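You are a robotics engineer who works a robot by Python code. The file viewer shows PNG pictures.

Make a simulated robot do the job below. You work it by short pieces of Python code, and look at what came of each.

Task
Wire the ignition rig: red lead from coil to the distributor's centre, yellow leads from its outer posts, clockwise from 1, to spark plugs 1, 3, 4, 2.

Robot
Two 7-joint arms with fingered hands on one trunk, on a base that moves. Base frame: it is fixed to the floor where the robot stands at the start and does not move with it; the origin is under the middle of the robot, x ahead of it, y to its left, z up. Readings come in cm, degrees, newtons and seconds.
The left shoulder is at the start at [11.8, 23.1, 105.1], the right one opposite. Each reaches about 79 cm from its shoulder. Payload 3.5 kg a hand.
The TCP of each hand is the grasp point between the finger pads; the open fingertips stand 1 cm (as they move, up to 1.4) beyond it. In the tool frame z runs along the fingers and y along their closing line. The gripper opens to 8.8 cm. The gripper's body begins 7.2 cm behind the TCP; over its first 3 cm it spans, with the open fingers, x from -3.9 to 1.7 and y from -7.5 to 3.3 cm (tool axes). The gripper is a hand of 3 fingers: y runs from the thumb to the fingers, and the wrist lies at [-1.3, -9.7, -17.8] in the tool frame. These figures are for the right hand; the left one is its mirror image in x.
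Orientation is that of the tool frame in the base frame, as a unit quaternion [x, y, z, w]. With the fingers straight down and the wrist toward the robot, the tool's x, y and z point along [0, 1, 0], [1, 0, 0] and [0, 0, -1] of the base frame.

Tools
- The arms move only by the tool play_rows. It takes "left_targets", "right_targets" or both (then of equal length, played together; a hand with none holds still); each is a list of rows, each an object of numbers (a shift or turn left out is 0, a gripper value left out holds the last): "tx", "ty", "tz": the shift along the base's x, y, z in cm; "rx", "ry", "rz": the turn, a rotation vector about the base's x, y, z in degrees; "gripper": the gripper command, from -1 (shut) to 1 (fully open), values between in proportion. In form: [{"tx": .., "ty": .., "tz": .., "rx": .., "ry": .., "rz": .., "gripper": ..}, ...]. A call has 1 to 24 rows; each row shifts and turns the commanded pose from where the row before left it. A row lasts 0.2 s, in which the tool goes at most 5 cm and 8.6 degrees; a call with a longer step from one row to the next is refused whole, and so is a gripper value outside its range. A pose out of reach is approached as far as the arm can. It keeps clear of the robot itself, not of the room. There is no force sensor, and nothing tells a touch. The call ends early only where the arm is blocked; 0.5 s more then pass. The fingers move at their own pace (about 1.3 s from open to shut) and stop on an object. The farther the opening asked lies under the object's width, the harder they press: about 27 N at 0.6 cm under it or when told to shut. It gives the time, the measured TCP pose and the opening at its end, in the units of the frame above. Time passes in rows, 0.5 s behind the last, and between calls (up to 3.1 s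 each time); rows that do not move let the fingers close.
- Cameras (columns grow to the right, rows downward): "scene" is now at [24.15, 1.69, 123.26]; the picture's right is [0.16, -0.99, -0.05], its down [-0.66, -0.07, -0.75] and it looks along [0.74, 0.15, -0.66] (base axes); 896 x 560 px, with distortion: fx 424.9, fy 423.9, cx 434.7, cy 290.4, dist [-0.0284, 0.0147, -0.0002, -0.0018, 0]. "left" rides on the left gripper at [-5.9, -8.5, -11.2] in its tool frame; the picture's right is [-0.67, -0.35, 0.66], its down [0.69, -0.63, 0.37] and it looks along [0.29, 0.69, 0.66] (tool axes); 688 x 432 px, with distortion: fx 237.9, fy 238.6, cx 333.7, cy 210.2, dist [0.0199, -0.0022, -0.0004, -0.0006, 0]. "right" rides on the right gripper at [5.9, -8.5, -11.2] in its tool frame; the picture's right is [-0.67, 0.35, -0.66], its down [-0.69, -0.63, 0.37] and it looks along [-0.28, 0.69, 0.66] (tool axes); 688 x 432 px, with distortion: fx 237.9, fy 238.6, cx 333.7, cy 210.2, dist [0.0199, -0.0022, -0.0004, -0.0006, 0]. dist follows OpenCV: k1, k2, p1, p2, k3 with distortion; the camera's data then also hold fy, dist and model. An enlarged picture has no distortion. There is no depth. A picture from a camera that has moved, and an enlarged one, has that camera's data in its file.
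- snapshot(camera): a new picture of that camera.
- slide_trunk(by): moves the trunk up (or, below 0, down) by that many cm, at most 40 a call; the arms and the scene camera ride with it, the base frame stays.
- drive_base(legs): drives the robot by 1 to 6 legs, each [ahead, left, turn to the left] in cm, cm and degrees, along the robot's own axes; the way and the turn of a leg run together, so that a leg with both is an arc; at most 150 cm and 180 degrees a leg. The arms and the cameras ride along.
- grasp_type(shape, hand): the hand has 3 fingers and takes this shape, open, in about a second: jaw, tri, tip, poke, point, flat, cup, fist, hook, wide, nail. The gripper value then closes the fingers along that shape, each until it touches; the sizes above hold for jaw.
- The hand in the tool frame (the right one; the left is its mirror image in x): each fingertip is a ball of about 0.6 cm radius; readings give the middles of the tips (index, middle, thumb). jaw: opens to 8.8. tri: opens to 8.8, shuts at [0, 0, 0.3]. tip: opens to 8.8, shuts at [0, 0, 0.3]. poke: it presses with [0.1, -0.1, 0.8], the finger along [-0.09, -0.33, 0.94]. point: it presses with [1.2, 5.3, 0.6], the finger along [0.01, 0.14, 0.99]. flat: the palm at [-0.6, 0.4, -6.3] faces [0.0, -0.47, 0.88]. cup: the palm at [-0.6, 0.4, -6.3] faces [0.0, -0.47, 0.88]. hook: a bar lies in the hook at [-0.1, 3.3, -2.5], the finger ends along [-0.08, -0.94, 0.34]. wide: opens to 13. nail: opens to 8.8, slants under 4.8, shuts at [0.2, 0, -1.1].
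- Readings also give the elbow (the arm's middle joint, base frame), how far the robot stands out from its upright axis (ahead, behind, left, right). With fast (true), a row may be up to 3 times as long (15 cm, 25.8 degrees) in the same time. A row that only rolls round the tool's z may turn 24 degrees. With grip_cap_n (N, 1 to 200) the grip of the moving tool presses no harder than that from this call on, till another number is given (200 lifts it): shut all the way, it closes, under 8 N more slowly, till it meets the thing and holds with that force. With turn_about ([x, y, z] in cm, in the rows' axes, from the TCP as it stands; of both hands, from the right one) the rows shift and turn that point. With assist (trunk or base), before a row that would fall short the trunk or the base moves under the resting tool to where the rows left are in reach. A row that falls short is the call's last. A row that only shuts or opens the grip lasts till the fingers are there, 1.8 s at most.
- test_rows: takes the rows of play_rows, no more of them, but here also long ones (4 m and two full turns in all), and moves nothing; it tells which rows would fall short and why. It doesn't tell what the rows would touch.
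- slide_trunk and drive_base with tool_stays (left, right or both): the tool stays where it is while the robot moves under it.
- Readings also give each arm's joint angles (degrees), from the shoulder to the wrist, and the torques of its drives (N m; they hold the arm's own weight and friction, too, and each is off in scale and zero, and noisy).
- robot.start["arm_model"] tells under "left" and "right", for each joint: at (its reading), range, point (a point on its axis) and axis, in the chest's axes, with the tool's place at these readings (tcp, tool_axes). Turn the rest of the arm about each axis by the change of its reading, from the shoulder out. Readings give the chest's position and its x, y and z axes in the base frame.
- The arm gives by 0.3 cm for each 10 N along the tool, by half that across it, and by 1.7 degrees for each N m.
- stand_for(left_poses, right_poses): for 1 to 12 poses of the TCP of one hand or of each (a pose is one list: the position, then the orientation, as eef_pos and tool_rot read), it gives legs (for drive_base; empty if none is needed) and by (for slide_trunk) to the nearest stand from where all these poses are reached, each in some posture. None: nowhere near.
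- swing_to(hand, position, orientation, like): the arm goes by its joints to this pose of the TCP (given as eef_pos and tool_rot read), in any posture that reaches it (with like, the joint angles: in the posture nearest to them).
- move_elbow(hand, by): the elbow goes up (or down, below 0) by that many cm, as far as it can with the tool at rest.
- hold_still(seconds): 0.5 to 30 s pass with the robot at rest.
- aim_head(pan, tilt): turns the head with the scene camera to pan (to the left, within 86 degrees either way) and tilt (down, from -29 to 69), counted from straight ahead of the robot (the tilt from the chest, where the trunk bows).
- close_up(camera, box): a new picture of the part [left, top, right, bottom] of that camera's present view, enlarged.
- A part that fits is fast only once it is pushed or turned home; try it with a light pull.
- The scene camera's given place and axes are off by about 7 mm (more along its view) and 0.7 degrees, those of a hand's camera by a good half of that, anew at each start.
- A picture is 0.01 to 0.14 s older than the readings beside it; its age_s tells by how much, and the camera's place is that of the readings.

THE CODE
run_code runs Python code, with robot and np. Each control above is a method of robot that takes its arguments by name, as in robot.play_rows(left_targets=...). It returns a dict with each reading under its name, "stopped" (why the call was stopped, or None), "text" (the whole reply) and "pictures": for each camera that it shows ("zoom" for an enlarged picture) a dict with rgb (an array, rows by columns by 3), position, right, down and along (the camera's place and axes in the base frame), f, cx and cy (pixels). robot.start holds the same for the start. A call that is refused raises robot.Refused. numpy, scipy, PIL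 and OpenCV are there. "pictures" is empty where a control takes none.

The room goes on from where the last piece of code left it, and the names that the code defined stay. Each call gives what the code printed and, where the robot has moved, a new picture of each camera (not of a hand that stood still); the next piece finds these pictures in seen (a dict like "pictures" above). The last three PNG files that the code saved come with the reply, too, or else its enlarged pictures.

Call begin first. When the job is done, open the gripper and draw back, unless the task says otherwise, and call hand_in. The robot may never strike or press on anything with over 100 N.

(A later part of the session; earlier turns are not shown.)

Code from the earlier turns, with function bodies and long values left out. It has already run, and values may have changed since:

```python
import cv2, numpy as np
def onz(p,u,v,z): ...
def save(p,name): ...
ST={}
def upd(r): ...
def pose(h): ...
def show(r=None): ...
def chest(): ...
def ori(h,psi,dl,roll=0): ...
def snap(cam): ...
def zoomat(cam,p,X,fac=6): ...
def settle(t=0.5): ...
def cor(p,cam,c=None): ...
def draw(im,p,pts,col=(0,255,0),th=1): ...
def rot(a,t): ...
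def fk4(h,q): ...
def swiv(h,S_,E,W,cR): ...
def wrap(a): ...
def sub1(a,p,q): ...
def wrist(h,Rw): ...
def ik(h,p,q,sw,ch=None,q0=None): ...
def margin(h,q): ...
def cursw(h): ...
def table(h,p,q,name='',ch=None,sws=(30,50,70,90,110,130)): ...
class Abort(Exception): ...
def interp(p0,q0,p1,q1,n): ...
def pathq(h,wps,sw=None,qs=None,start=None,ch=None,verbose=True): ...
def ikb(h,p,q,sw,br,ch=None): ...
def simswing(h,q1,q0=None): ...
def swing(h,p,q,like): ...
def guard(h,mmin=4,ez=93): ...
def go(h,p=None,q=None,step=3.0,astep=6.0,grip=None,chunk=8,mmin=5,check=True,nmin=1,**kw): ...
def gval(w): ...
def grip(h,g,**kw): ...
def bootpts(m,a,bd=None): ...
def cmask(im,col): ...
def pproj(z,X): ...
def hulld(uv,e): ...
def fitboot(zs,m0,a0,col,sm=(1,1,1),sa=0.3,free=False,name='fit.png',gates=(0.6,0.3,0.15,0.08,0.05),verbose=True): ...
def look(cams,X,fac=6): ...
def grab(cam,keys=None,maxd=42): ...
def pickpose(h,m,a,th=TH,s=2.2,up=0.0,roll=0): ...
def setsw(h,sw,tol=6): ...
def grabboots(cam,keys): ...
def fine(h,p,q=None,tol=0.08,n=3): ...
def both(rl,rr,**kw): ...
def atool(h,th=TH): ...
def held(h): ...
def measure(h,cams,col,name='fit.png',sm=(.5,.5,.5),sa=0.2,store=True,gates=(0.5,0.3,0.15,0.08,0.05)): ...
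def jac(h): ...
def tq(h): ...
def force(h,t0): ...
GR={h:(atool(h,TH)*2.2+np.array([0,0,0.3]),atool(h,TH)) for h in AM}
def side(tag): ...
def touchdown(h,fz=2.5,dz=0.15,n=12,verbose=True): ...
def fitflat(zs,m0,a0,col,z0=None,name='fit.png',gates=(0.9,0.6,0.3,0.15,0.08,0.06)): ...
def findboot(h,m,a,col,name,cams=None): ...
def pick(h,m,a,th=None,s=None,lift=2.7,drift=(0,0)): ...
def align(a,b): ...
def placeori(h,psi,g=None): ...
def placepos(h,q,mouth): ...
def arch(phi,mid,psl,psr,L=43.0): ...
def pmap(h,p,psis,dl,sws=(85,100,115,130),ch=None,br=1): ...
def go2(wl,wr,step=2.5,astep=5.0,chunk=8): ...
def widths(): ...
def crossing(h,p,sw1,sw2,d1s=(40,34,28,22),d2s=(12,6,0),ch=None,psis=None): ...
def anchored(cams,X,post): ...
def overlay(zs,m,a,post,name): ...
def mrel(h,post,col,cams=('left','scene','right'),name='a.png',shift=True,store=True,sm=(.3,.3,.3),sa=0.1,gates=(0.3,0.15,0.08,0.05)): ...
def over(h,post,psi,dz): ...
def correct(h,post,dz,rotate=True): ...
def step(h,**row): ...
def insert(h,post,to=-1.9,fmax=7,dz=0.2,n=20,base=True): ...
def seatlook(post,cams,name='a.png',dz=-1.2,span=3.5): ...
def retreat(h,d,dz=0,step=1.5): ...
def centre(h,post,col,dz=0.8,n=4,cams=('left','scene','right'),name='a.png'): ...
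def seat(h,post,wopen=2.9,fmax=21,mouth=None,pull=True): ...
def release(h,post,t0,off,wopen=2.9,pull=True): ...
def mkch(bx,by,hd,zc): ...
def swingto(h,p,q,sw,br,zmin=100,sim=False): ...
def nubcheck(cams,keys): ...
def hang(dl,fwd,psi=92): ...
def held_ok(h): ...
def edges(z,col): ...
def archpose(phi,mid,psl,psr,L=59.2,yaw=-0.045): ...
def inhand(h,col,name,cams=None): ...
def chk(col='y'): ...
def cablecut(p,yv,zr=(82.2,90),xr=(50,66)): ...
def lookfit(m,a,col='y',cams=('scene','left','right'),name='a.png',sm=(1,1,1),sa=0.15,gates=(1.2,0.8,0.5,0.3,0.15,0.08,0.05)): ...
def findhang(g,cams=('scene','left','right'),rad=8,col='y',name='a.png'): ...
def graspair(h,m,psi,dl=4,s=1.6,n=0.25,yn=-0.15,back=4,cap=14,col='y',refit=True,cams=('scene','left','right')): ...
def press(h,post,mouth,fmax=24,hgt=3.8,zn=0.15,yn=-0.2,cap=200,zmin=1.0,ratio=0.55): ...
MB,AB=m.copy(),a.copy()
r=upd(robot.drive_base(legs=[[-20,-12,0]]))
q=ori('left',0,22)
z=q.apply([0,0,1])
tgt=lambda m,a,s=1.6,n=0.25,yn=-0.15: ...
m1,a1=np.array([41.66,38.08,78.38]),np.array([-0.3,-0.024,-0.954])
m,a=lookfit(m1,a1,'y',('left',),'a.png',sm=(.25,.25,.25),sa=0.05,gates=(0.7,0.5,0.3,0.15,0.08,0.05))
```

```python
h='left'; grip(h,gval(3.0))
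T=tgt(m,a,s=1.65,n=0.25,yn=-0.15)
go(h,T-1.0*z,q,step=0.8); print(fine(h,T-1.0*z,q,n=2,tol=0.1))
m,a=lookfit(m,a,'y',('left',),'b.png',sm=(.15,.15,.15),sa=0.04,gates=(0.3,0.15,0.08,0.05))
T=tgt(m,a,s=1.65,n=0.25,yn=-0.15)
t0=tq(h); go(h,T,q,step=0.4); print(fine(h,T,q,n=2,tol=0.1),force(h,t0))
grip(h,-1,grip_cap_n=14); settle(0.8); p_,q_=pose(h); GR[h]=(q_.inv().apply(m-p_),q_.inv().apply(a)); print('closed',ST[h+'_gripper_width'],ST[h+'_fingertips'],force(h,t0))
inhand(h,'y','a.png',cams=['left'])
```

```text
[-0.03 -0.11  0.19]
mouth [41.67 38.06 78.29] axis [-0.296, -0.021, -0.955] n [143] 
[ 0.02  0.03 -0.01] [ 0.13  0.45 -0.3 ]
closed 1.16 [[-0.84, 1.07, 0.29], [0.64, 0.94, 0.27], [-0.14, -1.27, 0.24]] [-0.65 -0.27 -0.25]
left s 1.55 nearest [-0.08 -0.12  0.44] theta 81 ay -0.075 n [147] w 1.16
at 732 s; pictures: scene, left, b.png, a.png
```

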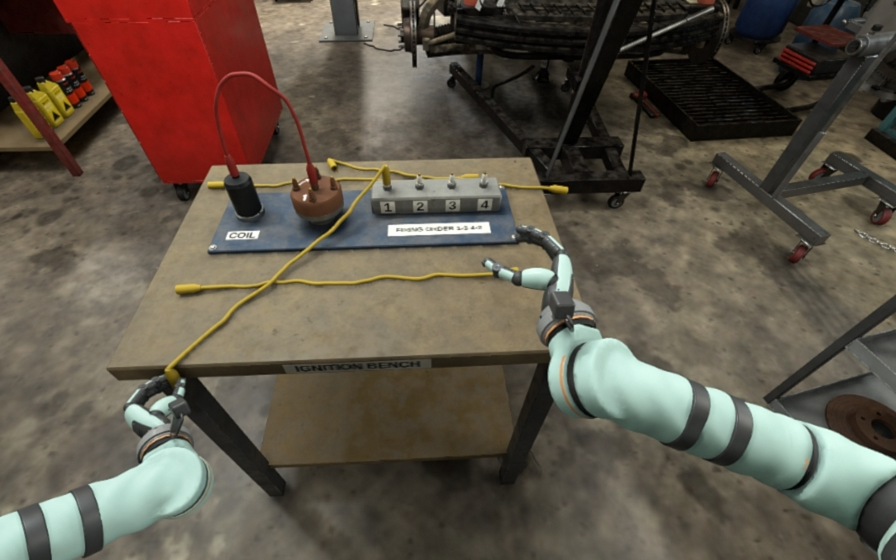

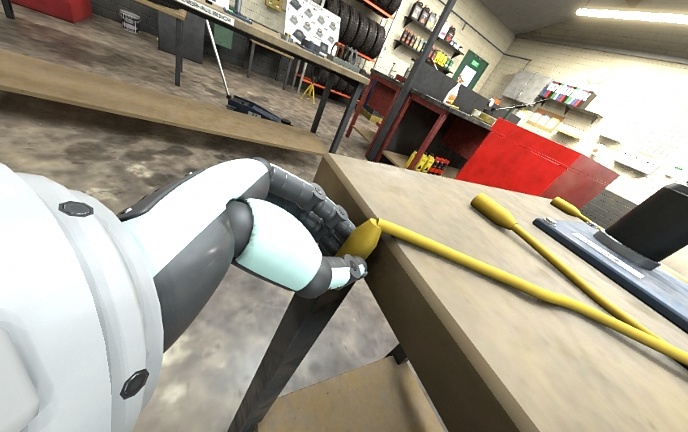

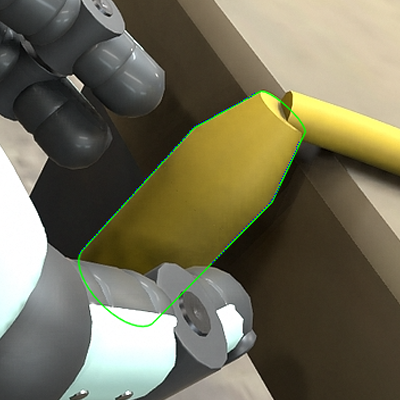

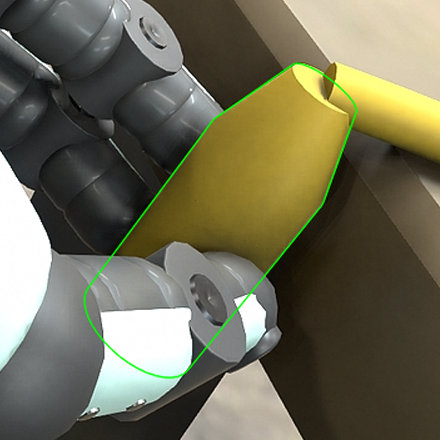

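```python
h='left'; p_,q_=pose(h)
go(h,p_+[-0.15,0,4],step=0.6); print(ST[h+'_gripper_width'])
go(h,p_+[0.5,0.5,9],step=1.0); print(ST[h+'_gripper_width'])
go(h,(49,43,93),placeori(h,-10),step=1.2,astep=2.5); print(ST[h+'_gripper_width'])
go(h,(57,41,96),placeori(h,-20),step=1.2,astep=2.5); settle(); print(ST[h+'_gripper_width'])
inhand(h,'y','a.png',cams=['left']); show()
```

```text
1.16
1.16
1.17
1.01
left s 1.49 nearest [-0.21 -0.22  0.84] theta 76 ay 0.035 n [102] w 1.01
left [56.96 40.88 95.95] x [-0.12  0.12 -0.98] y [0.34 0.94 0.07] z [ 0.93 -0.33 -0.16] w 1.01 q [30.9, 69.9, -49.6, 90.0, 130.1, 52.4, 5.9] elb [12.17, 46.27, 109.4]
right [ 48.95 -13.01 102.79] x [0.05 0.05 1.  ] y [ 0.74 -0.67  0.  ] z [ 0.67  0.74 -0.07] w 5.81 q [36.4, 44.5, -51.6, 121.5, 131.3, 69.7, -33.2] elb [17.62, -45.63, 100.65]
t 740.2 base [-3.75, -4.06, 0.1] chest [-3.7, -4.21, 119.13] trunk [-26.6, 18.9] out [62.2, 25.7, 57.0, 48.6]
at 740 s; pictures: scene, left, a.png
```

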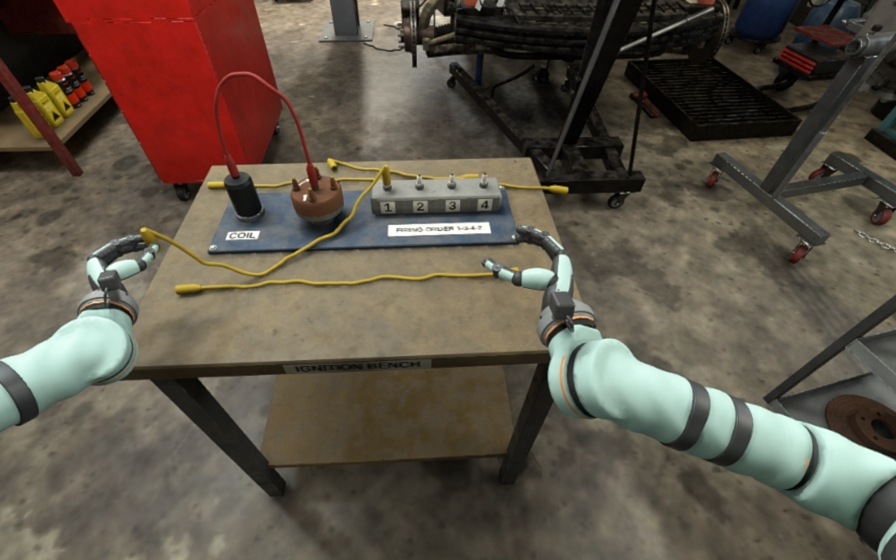

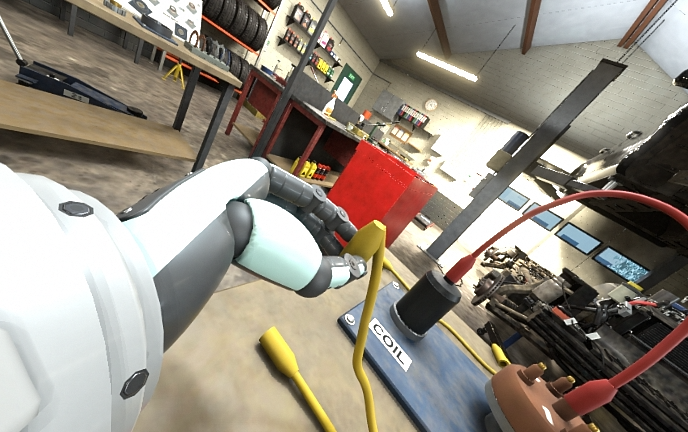

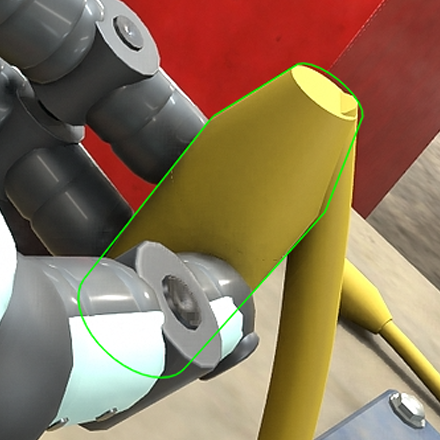

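```python
h='left'; print(ST[h+'_fingertips'],ST[h+'_gripper_width'])
m0,a0=held(h)
m,a=lookfit(m0,a0,'y',('left','scene','right'),'a.png',sm=(.3,.3,.3),sa=0.1,gates=(0.4,0.3,0.15,0.08,0.05))
p_,q_=pose(h); g=(q_.inv().apply(m-p_),q_.inv().apply(a)); print(g,g[0]-g[1]*(g[0]@g[1]))
upd(robot.hold_still(seconds=1.5)); print(ST[h+'_fingertips'],ST[h+'_gripper_width'])
```

```text
[[-0.82, 0.84, 0.27], [0.81, 0.83, 0.34], [-0.14, -1.27, 0.24]] 1.01
mouth [57.22 40.23 94.79] axis [0.055, 0.054, -0.997] n [78, 119] 
(array([ 1.03, -0.61,  0.64]), array([ 0.98, -0.  ,  0.19])) [-0.08 -0.6   0.42]
[[-0.82, 0.84, 0.27], [0.81, 0.83, 0.34], [-0.14, -1.27, 0.24]] 1.01
at 742 s; pictures: scene, a.png
```

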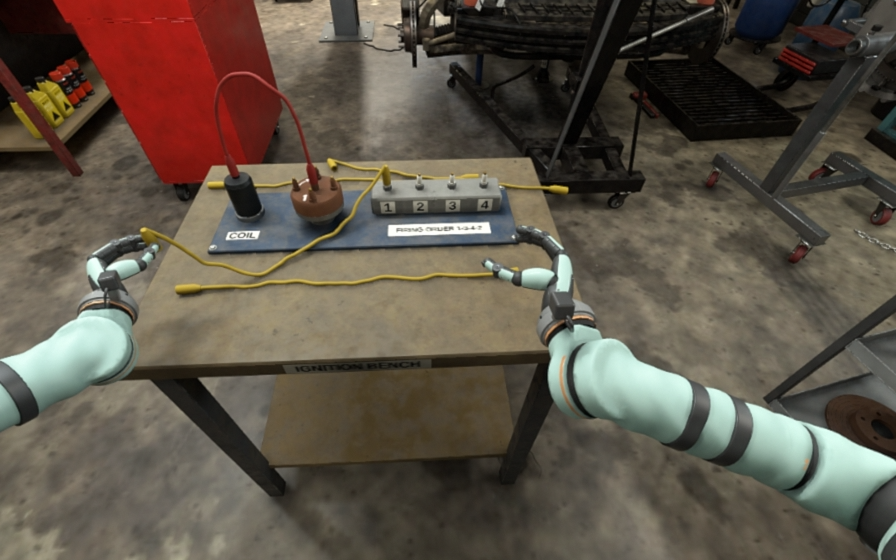

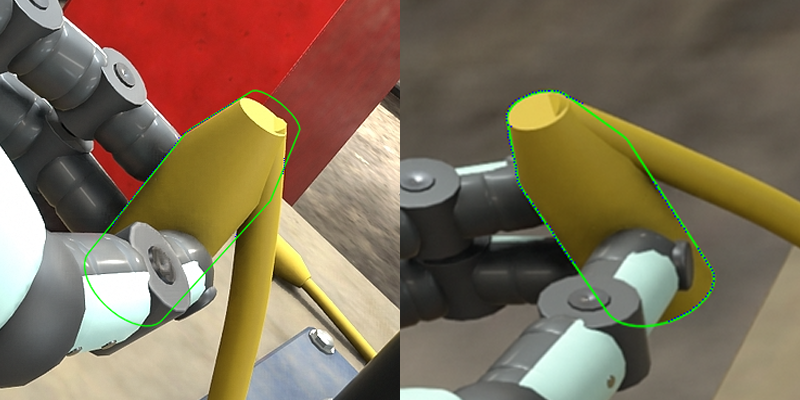

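```python
h='left'
r=upd(robot.drive_base(legs=[[17,8,0]],tool_stays='left')); print(r['stopped'],ST[h+'_gripper_width']); show()
go(h,(63,34,97),placeori(h,-35),step=1.0,astep=2.5); settle(); print(ST[h+'_gripper_width'],ST[h+'_fingertips'])
inhand(h,'y','a.png',cams=['left']); show()
```

```text
None 0.0
left [56.78 41.25 95.95] x [-0.13  0.12 -0.98] y [0.34 0.94 0.07] z [ 0.93 -0.32 -0.16] w 0.0 q [8.9, 79.9, -49.1, 128.2, 111.2, 86.7, -7.6] elb [20.88, 57.05, 111.41]
right [ 65.95  -4.71 102.8 ] x [0.05 0.05 1.  ] y [ 0.75 -0.67  0.  ] z [ 0.66  0.74 -0.07] w 5.81 q [36.4, 44.5, -51.6, 121.5, 131.4, 69.7, -33.2] elb [34.75, -37.37, 100.64]
t 746.7 base [13.15, 4.25, 0.2] chest [13.31, 4.02, 119.16] trunk [-26.6, 18.8] out [56.5, 26.0, 60.1, 48.6]
0.0 [[-0.78, 0.15, 0.27], [0.73, 0.13, 0.24], [-0.11, 0.29, 0.1]]
left s 1.49 nearest [-0.21  0.21  0.84] theta 76 ay -0.001 n [0] w 0.0
left [63.08 33.9  96.97] x [-0.22  0.11 -0.97] y [ 0.57  0.82 -0.03] z [ 0.79 -0.56 -0.24] w 0.0 q [23.9, 77.3, -51.3, 125.1, 134.0, 64.5, -9.4] elb [25.78, 56.33, 111.38]
right [ 65.97  -4.71 102.79] x [0.05 0.05 1.  ] y [ 0.75 -0.67  0.  ] z [ 0.66  0.74 -0.07] w 5.81 q [36.4, 44.5, -51.6, 121.5, 131.4, 69.7, -33.2] elb [34.75, -37.37, 100.64]
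t 750.6 base [13.14, 4.25, 0.2] chest [13.33, 4.02, 119.16] trunk [-26.6, 18.8] out [56.5, 26.0, 59.0, 48.6]
at 751 s; pictures: scene, right, left, a.png
```

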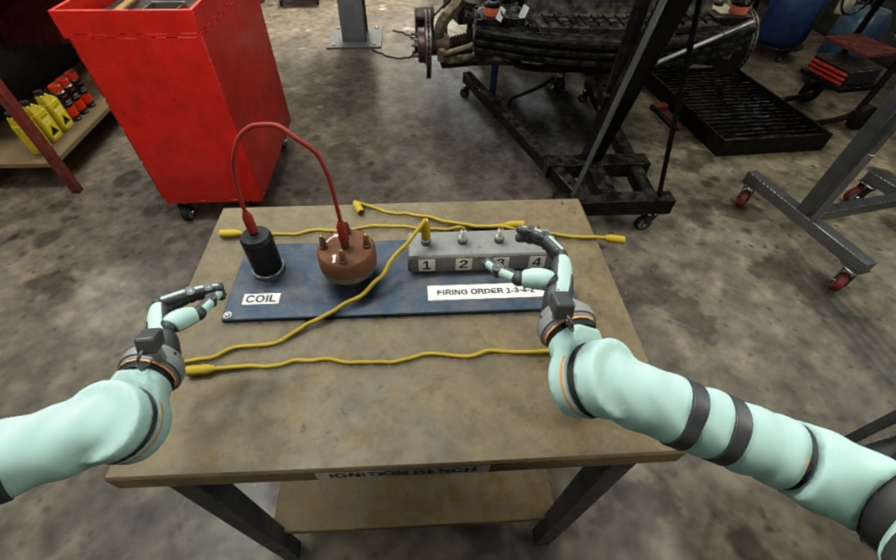

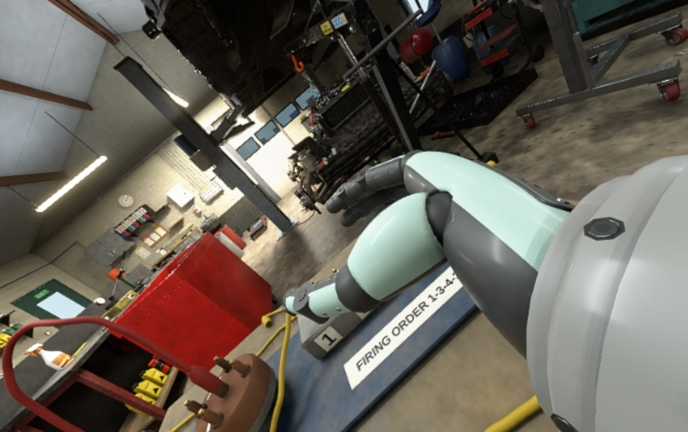

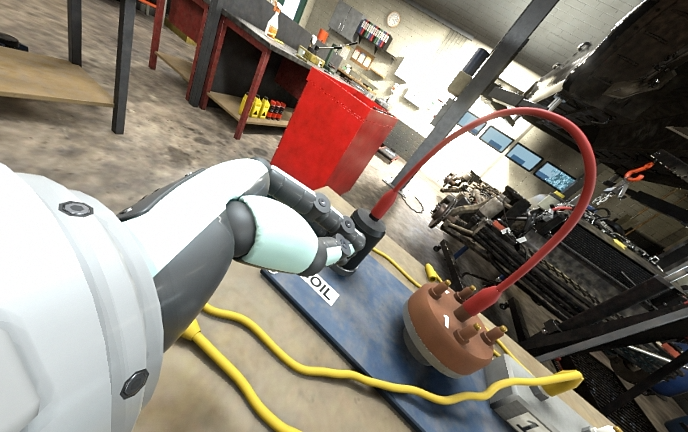

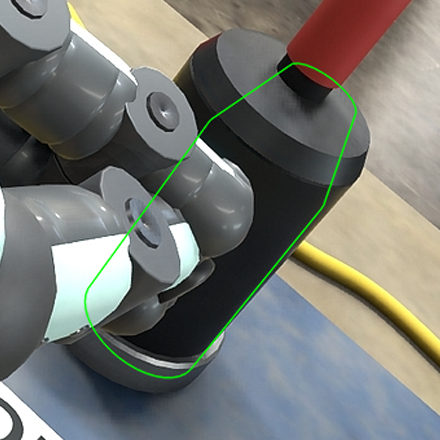

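```python
h='left'; grip(h,1)
go(h,(62,42,108),ori(h,-20,25),step=2.5)
upd(robot.aim_head(pan=20,tilt=45)); settle()
show()
```

```text
Traceback (most recent call last):
  File "code115", line 2, in <module>
    go(h,(62,42,108),ori(h,-20,25),step=2.5)
    ~~^^^^^^^^^^^^^^^^^^^^^^^^^^^^^^^^^^^^^^
  File "code23", line 13, in go
    if c['m']<mmin or c['ez']<93 or c['jump']>40: raise Abort(f'precheck {h} m {c["m"]:.0f} ez {c["ez"]:.0f} jump {c["jump"]:.0f} q {c["q"]}')
                                                  ^^^^^^^^^^^^^^^^^^^^^^^^^^^^^^^^^^^^^^^^^^^^^^^^^^^^^^^^^^^^^^^^^^^^^^^^^^^^^^^^^^^^^^^^^^^^
Abort: precheck left m -5 ez 113 jump 7 q [ 14.8   92.07 -20.07 134.63 168.69  78.8  -35.84]
at 754 s; pictures: scene, left
```

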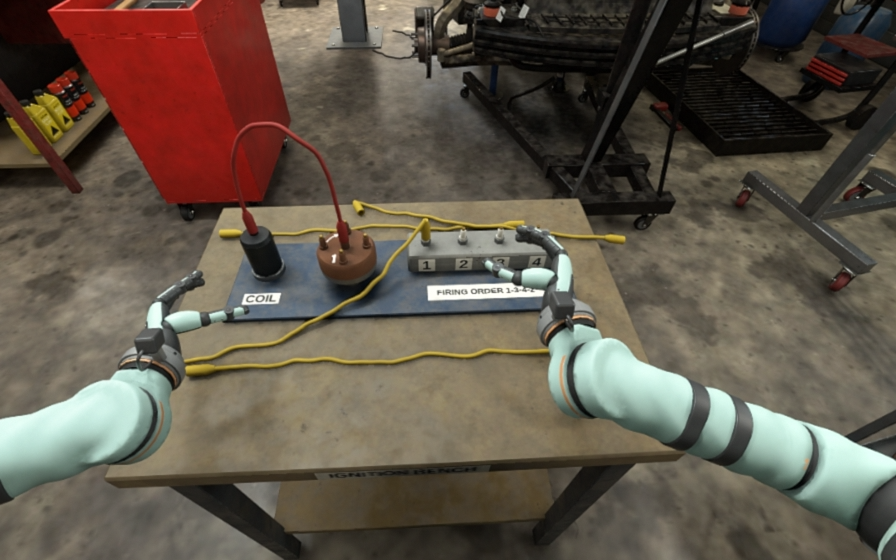

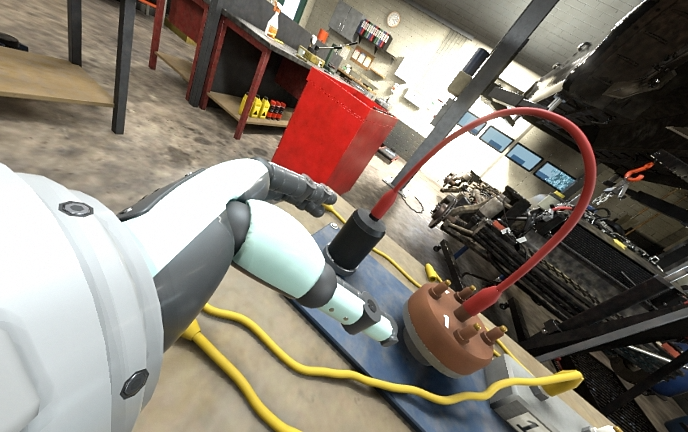

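```python
h='left'
go(h,(60,56,100),ori(h,-30,10),step=2.5)
upd(robot.aim_head(pan=25,tilt=45)); settle()
show()
```

```text
left [59.8  56.06 99.94] x [-0.15  0.09 -0.98] y [0.5  0.87 0.  ] z [ 0.85 -0.49 -0.18] w 8.75 q [2.8, 102.0, -42.9, 105.9, 106.6, 49.0, 51.5] elb [19.9, 57.63, 122.92]
right [ 65.96  -4.69 102.8 ] x [0.05 0.05 1.  ] y [ 0.75 -0.67  0.  ] z [ 0.66  0.74 -0.07] w 5.81 q [36.4, 44.5, -51.6, 121.5, 131.4, 69.7, -33.2] elb [34.75, -37.37, 100.64]
t 758.4 base [13.14, 4.25, 0.2] chest [13.32, 4.05, 119.17] trunk [-26.6, 18.8] out [56.5, 26.0, 60.4, 48.6]
at 758 s; pictures: scene, left
```

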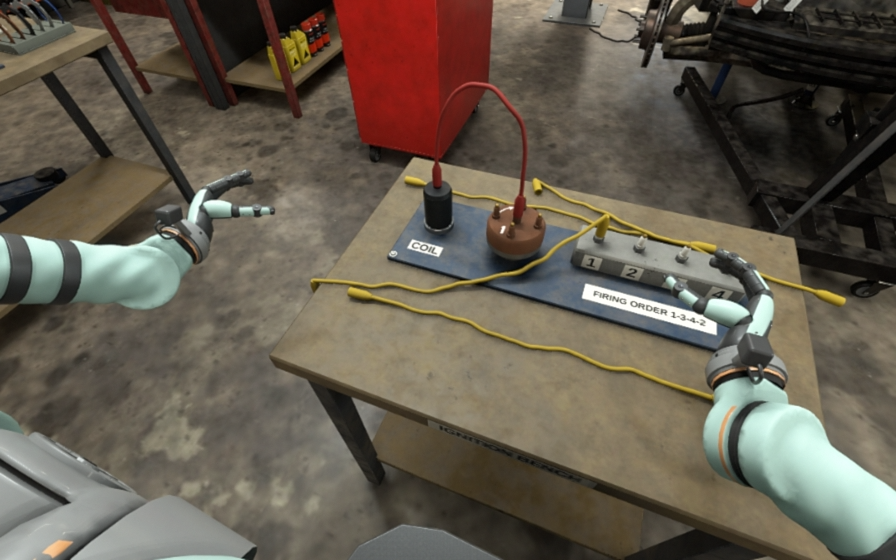

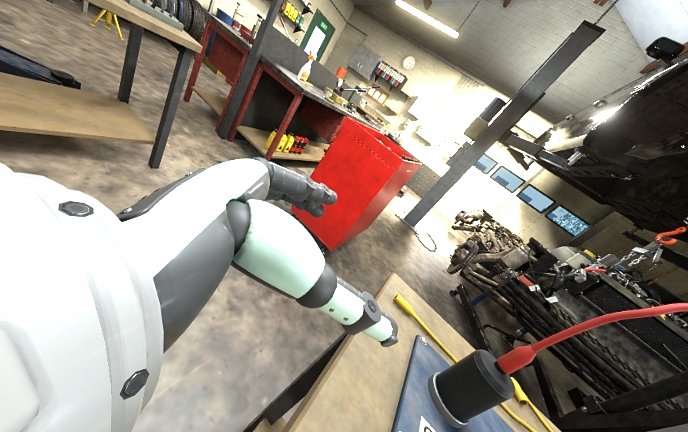

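```python
p=cor(snap('scene'),'scene'); X=onz(p,313,282,82.3); print(X)
z0=cor(zoomat('scene',p,X,6),'scene'); save(z0['rgb'],'a.png')
for uv in [(272,356),(413,158)]: print(onz(p,*uv,82.0))
Pg=np.array([X[0],X[1]+0.6,79.8]); res=[]
for hd in (0,-15,-30):
  for bx in (5,10,16):
    for by in (15,25,35,45,55):
        ch=mkch(bx,by,hd,119)
        for sw in (80,100,115):
            r=ik('left',Pg,ori('left',-87,15),sw,ch)
            if r and r[0]:
                q=r[0][1]; res.append((min(margin('left',q),abs(q[5])),hd,bx,by,sw,np.round(q).astype(int).tolist(),np.round(r[1]).tolist()))
for hd in (0,-15,-30):
    for x in sorted([x for x in res if x[1]==hd],key=lambda x:-x[0])[:5]: print(round(x[0]),x[1:])
```

```text
[58.57 50.76 82.3 ]
[43.23 48.03 82.  ]
[100.09  51.47  82.  ]
58 (0, 16, 15, 115, [22, 63, -59, 60, -3, 66, 104], [29.0, 64.0, 104.0])
57 (0, 16, 15, 100, [15, 58, -41, 59, -21, 65, 113], [27.0, 63.0, 102.0])
52 (0, 10, 25, 115, [38, 58, -77, 65, 19, 52, 97], [29.0, 71.0, 105.0])
48 (0, 16, 15, 80, [10, 50, -20, 59, -45, 69, 124], [25.0, 61.0, 99.0])
48 (0, 10, 25, 100, [29, 55, -59, 65, 0, 48, 110], [27.0, 71.0, 102.0])
55 (-15, 16, 15, 115, [-11, 64, -26, 66, -9, 67, 103], [29.0, 64.0, 105.0])
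54 (-15, 5, 25, 115, [18, 65, -56, 64, 15, 54, 100], [29.0, 70.0, 104.0])
52 (-15, 16, 15, 100, [-14, 57, -11, 66, -27, 67, 113], [27.0, 63.0, 102.0])
52 (-15, 10, 15, 115, [5, 64, -38, 54, -6, 71, 104], [29.0, 62.0, 104.0])
51 (-15, 10, 15, 100, [0, 58, -22, 53, -23, 71, 113], [27.0, 61.0, 102.0])
52 (-30, 5, 55, 115, [38, 60, -87, 92, 93, 55, 32], [45.0, 86.0, 105.0])
51 (-30, 5, 25, 115, [-15, 63, -23, 70, 8, 55, 100], [29.0, 69.0, 105.0])
48 (-30, 5, 25, 100, [-18, 55, -8, 69, -12, 53, 112], [26.0, 69.0, 102.0])
45 (-30, 5, 25, 80, [-18, 44, 8, 69, -39, 56, 127], [24.0, 66.0, 99.0])
45 (-30, 10, 45, 115, [6, 67, -58, 99, 73, 45, 41], [41.0, 86.0, 105.0])
at 758 s; pictures: a.png
```

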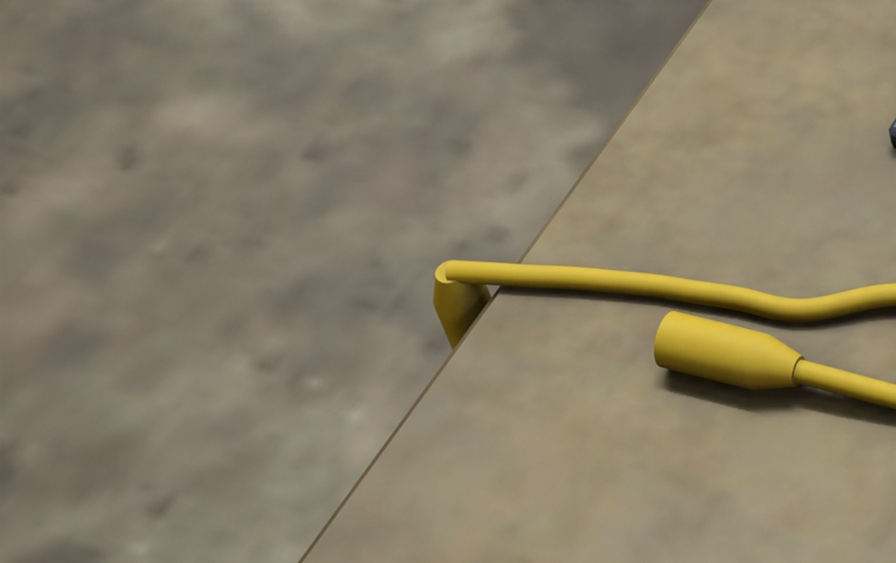

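```python
h='left'
r=upd(robot.drive_base(legs=[[3,8,0]])); print(r['stopped'])
q=ori(h,-78,5); z=q.apply([0,0,1]); MB=np.array([58.6,50.8,78.1])
wp=[((60,62,96),ori(h,-55,8)),((57.5,60,90),q),(MB+[0,0,1.6]-5*z,q),(MB+[0,0,1.6],q),((58,50,92),q),((62,40,97),ori(h,-62,5)),((75.7,20,96),ori(h,-48,5)),((75.7,20,92.6),ori(h,-48,5))]
print(cursw(h)); c=pathq(h,wp)
```

```text
None
131.20849735684095
   left [60. 62. 96.] sw 131 [  7  93 -50  86  49  54  93] minmargin 42 ez 118 jump 12
   left [57.5 60.  90. ] sw 131 [ 23  77 -66  57  10  85 104] minmargin 42 ez 111 jump 12
   left [57.56 55.67 80.14] sw 131 [ 26  58 -72  37   8  91  97] minmargin 35 ez 102 jump 12
   left [58.6 50.8 79.7] sw 131 [ 27  61 -76  52  18  80  92] minmargin 35 ez 102 jump 12
   left [58. 50. 92.] sw 131 [ 26  85 -72  87  30  65  94] minmargin 35 ez 102 jump 12
   left [62. 40. 97.] sw 131 [  60   87 -105  116   86   60   48] minmargin 28 ez 102 jump 15
   left [75.7 20.  96. ] sw 131 [  90   37 -124   97  133   88   23] minmargin 23 ez 102 jump 15
   left [75.7 20.  92.6] sw 131 [  86   34 -124   91  131   88   25] minmargin 23 ez 102 jump 15
at 760 s; pictures: scene, right, left
```

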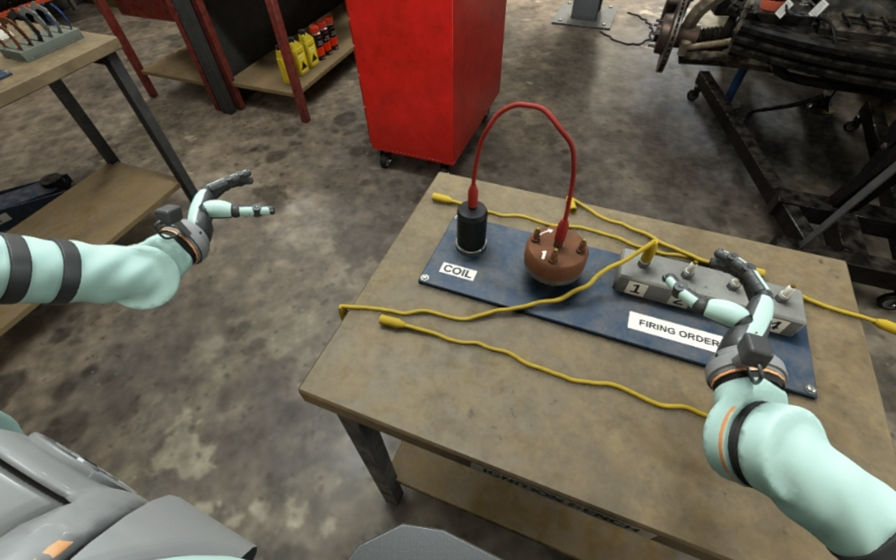

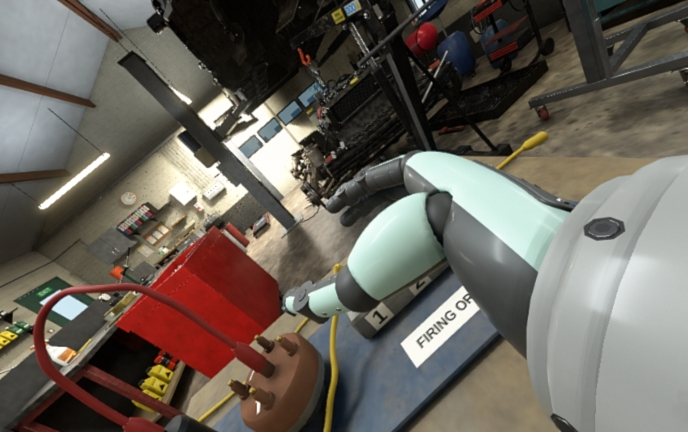

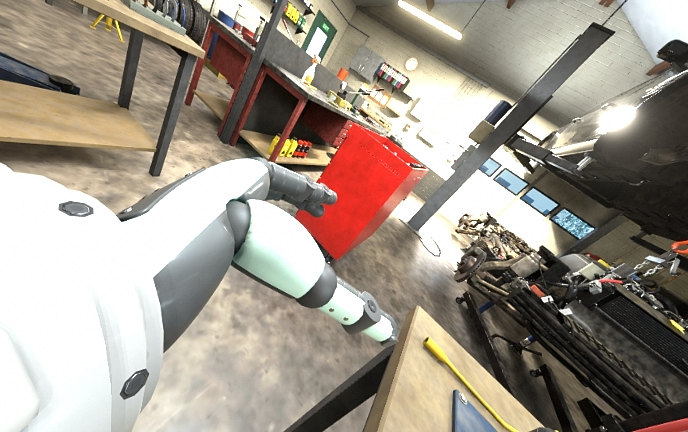

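```python
h='left'; setsw(h,112); grip(h,gval(3.2))
go(h,*wp[0]); go(h,*wp[1])
tgt=lambda m,a,s=1.65,n=0.2,yn=-0.15: m-a*s-q.apply([0,yn,n])
dn=np.array([0,0,-1.])
go(h,tgt(MB,dn)-5*z+[0,0,2.5],q,step=2); settle()
zA=anchored(('left',),MB+[0,0,2],None); m,a=fitboot(zA,MB,dn,'y',sm=(.6,.6,.4),sa=0.05,gates=(1.0,0.6,0.3,0.15,0.08,0.05),name=None)
go(h,tgt(m,a)-4*z+q.apply([0,-2,0]),q,step=1.5); settle()
zB=anchored(('left',),m+[0,0,2],None); m,a=fitboot(zA+zB,m,a,'y',sm=(.6,.6,.4),sa=0.05,gates=(0.6,0.3,0.15,0.08,0.05),name=None)
go(h,tgt(m,a)-2.2*z,q,step=1.0); settle()
zC=anchored(('left',),m+[0,0,2],None); m,a=fitboot(zA+zB+zC,m,a,'y',sm=(.6,.6,.4),sa=0.05,gates=(0.5,0.3,0.15,0.08,0.05),name='a.png')
show()
```

```text
left sw 111 [-20.6, 87.1, -6.6, 104.3, 111.7, 31.7, 41.9]
mouth [59.08 50.85 78.  ] axis [0.004, -0.005, -1.0] n [105] 
mouth [59.18 50.69 77.84] axis [-0.054, 0.048, -0.997] n [105, 215] 
mouth [59.15 50.7  77.86] axis [-0.061, 0.049, -0.997] n [102, 219, 118] 
left [59.14 52.92 79.79] x [-0.02  0.09 -1.  ] y [0.98 0.2  0.  ] z [ 0.2  -0.98 -0.09] w 3.19 q [18.3, 56.6, -49.7, 46.0, -6.2, 79.0, 104.7] elb [28.39, 59.32, 100.97]
right [ 69.01   3.34 102.71] x [0.05 0.06 1.  ] y [ 0.75 -0.66  0.  ] z [ 0.66  0.75 -0.07] w 5.81 q [36.5, 44.6, -51.4, 121.8, 131.6, 69.9, -33.6] elb [37.82, -29.15, 100.48]
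t 771.0 base [15.82, 11.46, 0.1] chest [16.26, 11.86, 119.02] trunk [-26.6, 18.8] out [56.5, 26.2, 61.8, 48.6]
at 771 s; pictures: scene, left, a.png
```

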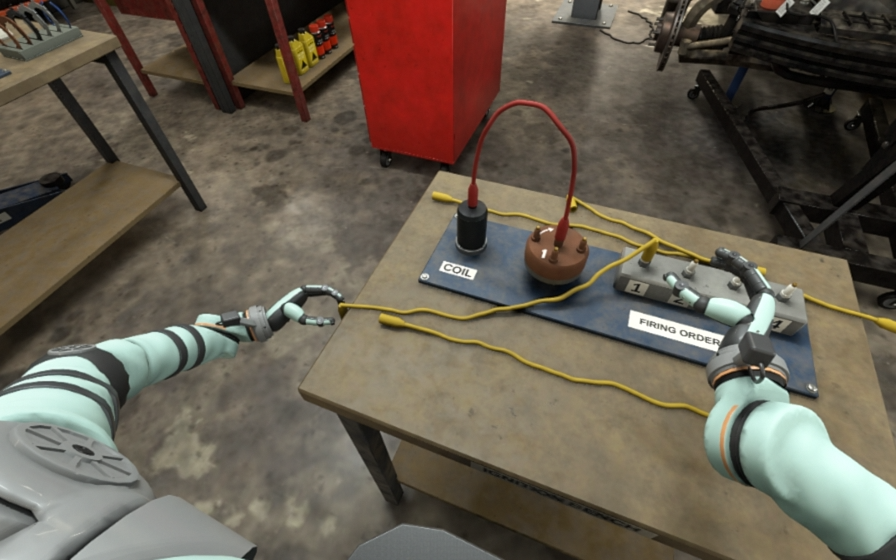

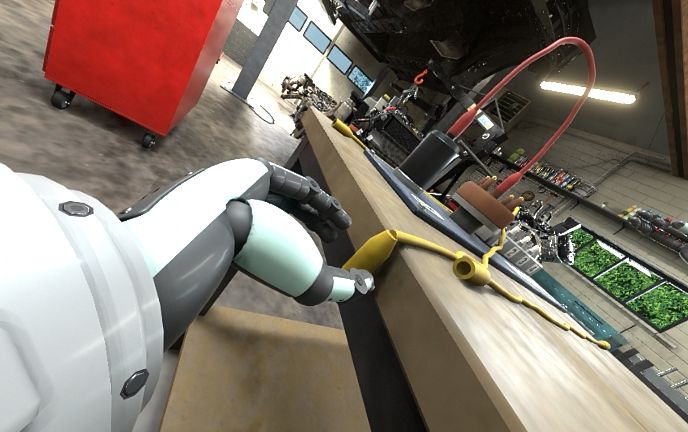

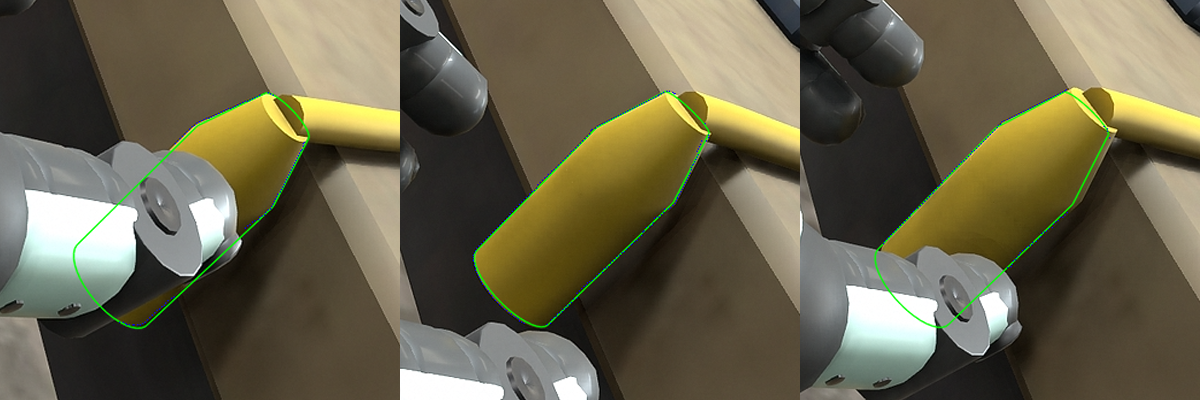

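```python
m,a=fitboot(zA+zB+zC,m-a*1.6+[0,0,-1.6],dn,'y',sm=(.6,.6,.4),sa=0.003,gates=(0.4,0.3,0.15,0.08,0.05),name=None)
T=tgt(m,dn,s=1.65,n=0.18); t0=tq(h)
go(h,T,q,step=0.5); print(fine(h,T,q,n=3,tol=0.08),force(h,t0))
zD=anchored(('left',),m+[0,0,2],None); m_,a_=fitboot(zD,m,dn,'y',sm=(.15,.15,.15),sa=0.003,gates=(0.3,0.15,0.08,0.05),name='b.png')
p_,q_=pose(h); print('tool',q_.inv().apply(m_+[0,0,1.65]-p_))
grip(h,-1,grip_cap_n=14); settle(0.8); p_,q_=pose(h); GR[h]=(q_.inv().apply(m-p_),q_.inv().apply(dn)); print('closed',ST[h+'_gripper_width'],ST[h+'_fingertips'],force(h,t0))
inhand(h,'y','a.png',cams=['left'])
```

```text
mouth [59.17 50.67 77.86] axis [-0.04, 0.028, -0.999] n [102, 219, 117] 
[-0.06  0.09 -0.2 ] [-5.06 10.29  0.13]
mouth [59.54 50.57 77.96] axis [0.006, 0.008, -1.0] n [151] 
tool [-0.32  0.24  0.44]
closed 0.55 [[-0.66, 0.23, 0.19], [0.81, 0.37, -0.01], [0.0, -0.22, -0.09]] [ 0.31  1.09 -0.74]
left s 1.79 nearest [-0.63  0.04 -1.37] theta 115 ay 0.095 n [27] w 0.55
at 778 s; pictures: scene, left, b.png, a.png
```

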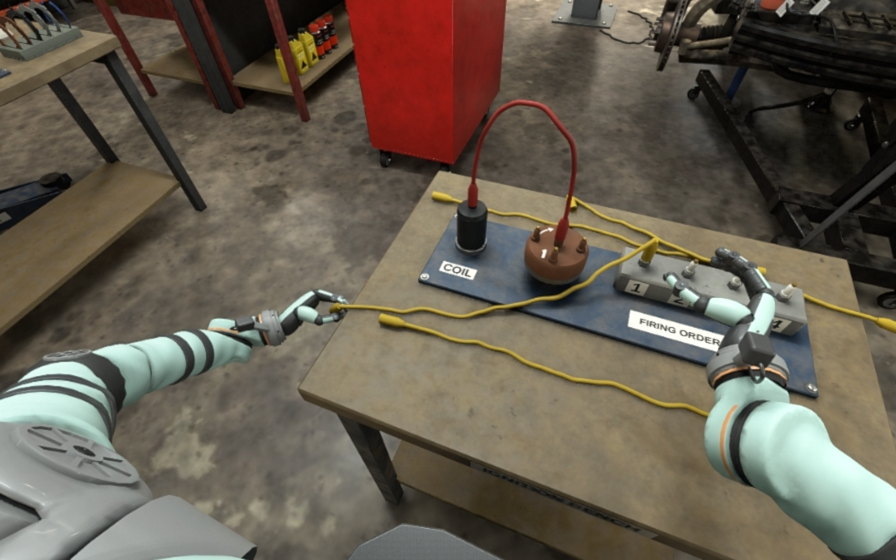

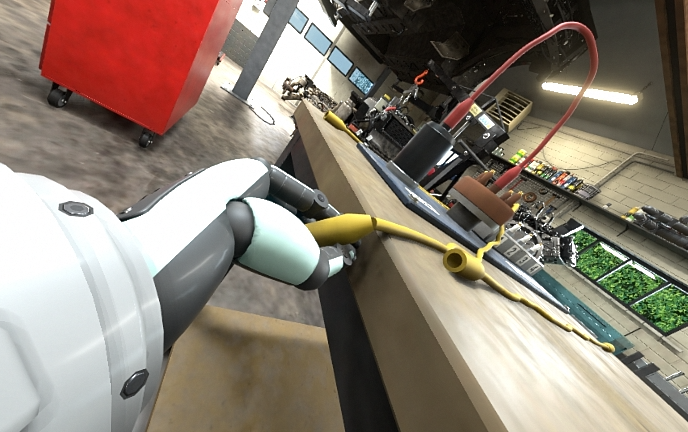

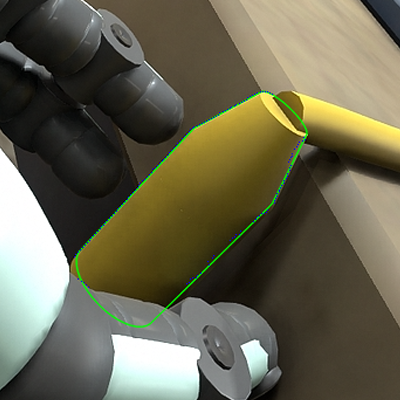

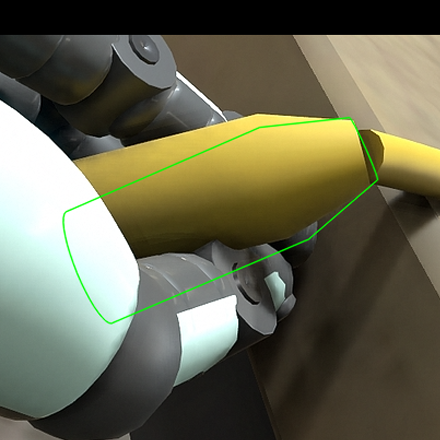

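```python
h='left'; step(h,ty=0.4); grip(h,gval(3.4)); p_,q_=pose(h)
go(h,p_-4*z,step=0.8); settle(1.5)
q=ori(h,-86,2); z=q.apply([0,0,1])
go(h,tgt(m,dn)-4*z+q.apply([0,-2,0]),q,step=1.5); settle()
zB=anchored(('left',),m+[0,0,2],None); m,a=fitboot(zB,m,dn,'y',sm=(.6,.6,.4),sa=0.003,gates=(0.6,0.3,0.15,0.08,0.05),name=None)
go(h,tgt(m,dn)-2.5*z+q.apply([0,1.5,0])+[0,0,0],q,step=1.0); settle()
zC=anchored(('left',),m+[0,0,2],None)
go(h,tgt(m,dn)-2.5*z+q.apply([0,0,0])+[0,0,-2],q,step=1.0); settle()
zD=anchored(('left',),m+[0,0,2],None)
for zz in (zB,zC,zD): fitboot(zz,m,dn,'y',sm=(.6,.6,.4),sa=0.003,gates=(0.5,0.3,0.15,0.08,0.05),name=None)
m,a=fitboot(zB+zC+zD,m,dn,'y',sm=(.6,.6,.4),sa=0.003,gates=(0.5,0.3,0.15,0.08,0.05),name='a.png')
show()
```

```text
Traceback (most recent call last):
  File "code121", line 4, in <module>
    go(h,tgt(m,dn)-4*z+q.apply([0,-2,0]),q,step=1.5); settle()
    ~~^^^^^^^^^^^^^^^^^^^^^^^^^^^^^^^^^^^^^^^^^^^^^^
  File "code23", line 13, in go
    if c['m']<mmin or c['ez']<93 or c['jump']>40: raise Abort(f'precheck {h} m {c["m"]:.0f} ez {c["ez"]:.0f} jump {c["jump"]:.0f} q {c["q"]}')
                                                  ^^^^^^^^^^^^^^^^^^^^^^^^^^^^^^^^^^^^^^^^^^^^^^^^^^^^^^^^^^^^^^^^^^^^^^^^^^^^^^^^^^^^^^^^^^^^
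Abort: precheck left m -99 ez 0 jump 999 q [ 23.29  51.89 -52.62  29.41 -15.78  96.17 102.58]
at 783 s; pictures: scene, left
```

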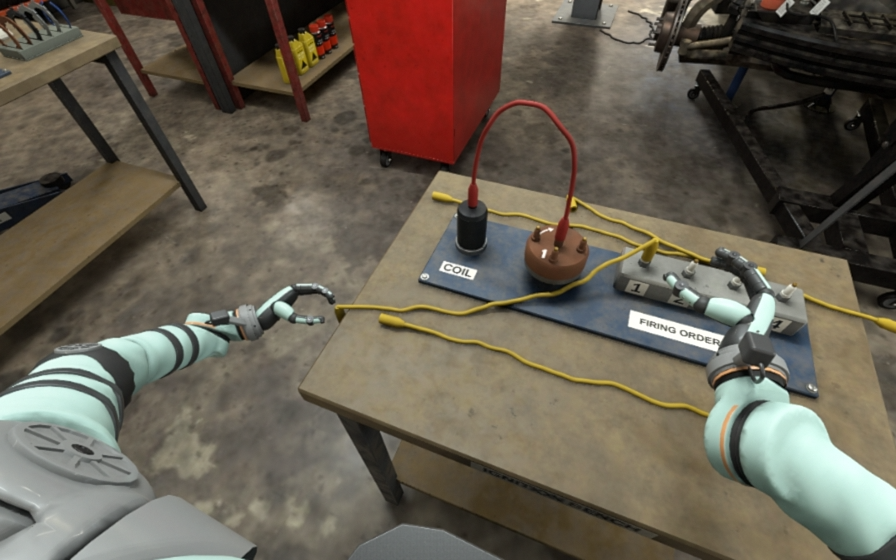

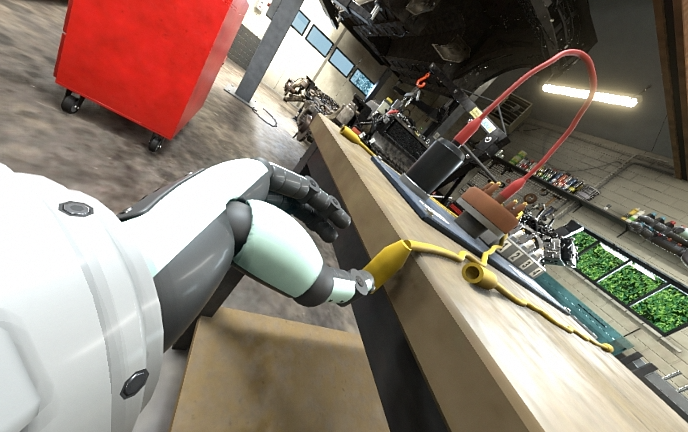

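```python
h='left'
r=upd(robot.drive_base(legs=[[0,6,0]])); print(r['stopped'])
m=m+[-0.3,0.6,0]
go(h,tgt(m,dn)-4*z+q.apply([0,-2,0]),q,step=1.5); settle()
zB=anchored(('left',),m+[0,0,2],None); m,a=fitboot(zB,m,dn,'y',sm=(.6,.6,.4),sa=0.003,gates=(1.0,0.6,0.3,0.15,0.08,0.05),name=None)
go(h,tgt(m,dn)-2.5*z+q.apply([0,1.5,0])+[0,0,0],q,step=1.0); settle()
zC=anchored(('left',),m+[0,0,2],None)
go(h,tgt(m,dn)-2.5*z+q.apply([0,0,0])+[0,0,-2],q,step=1.0); settle()
zD=anchored(('left',),m+[0,0,2],None)
for zz in (zB,zC,zD): fitboot(zz,m,dn,'y',sm=(.6,.6,.4),sa=0.003,gates=(0.5,0.3,0.15,0.08,0.05),name=None)
m,a=fitboot(zB+zC+zD,m,dn,'y',sm=(.6,.6,.4),sa=0.003,gates=(0.5,0.3,0.15,0.08,0.05),name='a.png')
show()
c=pathq(h,[(tgt(m,dn),q),((58,50,92),q),((62,40,97),ori(h,-62,5)),((75.7,20,96),ori(h,-48,5)),((75.7,20,92.6),ori(h,-48,5))])
```

```text
None
mouth [58.5  51.31 77.98] axis [0.001, 0.001, -1.0] n [224] 
mouth [58.5  51.32 77.98] axis [0.001, 0.001, -1.0] n [225] 
mouth [58.53 51.38 78.02] axis [-0.001, -0.002, -1.0] n [171] 
mouth [58.51 51.25 77.96] axis [-0.001, 0.001, -1.0] n [239] 
mouth [58.67 51.1  77.88] axis [-0.001, 0.002, -1.0] n [228, 111, 151] 
left [58.83 54.03 77.84] x [-0.    0.04 -1.  ] y [1.   0.06 0.  ] z [ 0.06 -1.   -0.04] w 3.34 q [23.7, 48.8, -54.5, 36.8, -14.0, 89.3, 102.2] elb [31.16, 62.1, 99.19]
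right [ 68.95   9.31 102.72] x [0.05 0.05 1.  ] y [ 0.75 -0.66  0.  ] z [ 0.66  0.75 -0.07] w 5.81 q [36.5, 44.6, -51.4, 121.8, 131.6, 69.9, -33.6] elb [37.78, -23.4, 100.16]
t 790.5 base [16.53, 17.93, 0.2] chest [16.22, 17.96, 118.82] trunk [-26.5, 19.0] out [56.5, 26.2, 58.1, 48.6]
   left [58.8  51.31 79.54] sw 108 [ 21  55 -55  54  -5  76 104] minmargin 44 ez 100 jump 9
   left [58. 50. 92.] sw 108 [ 11  75 -42  90   7  54 113] minmargin 44 ez 100 jump 10
   left [62. 40. 97.] sw 108 [ 33  80 -68 122 102  47  28] minmargin 22 ez 100 jump 24
   left [75.7 20.  96. ] sw 108 [  78   34 -103   94  132   84    6] minmargin 22 ez 100 jump 24
   left [75.7 20.  92.6] sw 108 [  75   31 -104   88  129   83   10] minmargin 22 ez 100 jump 24
at 791 s; pictures: scene, right, left, a.png
```

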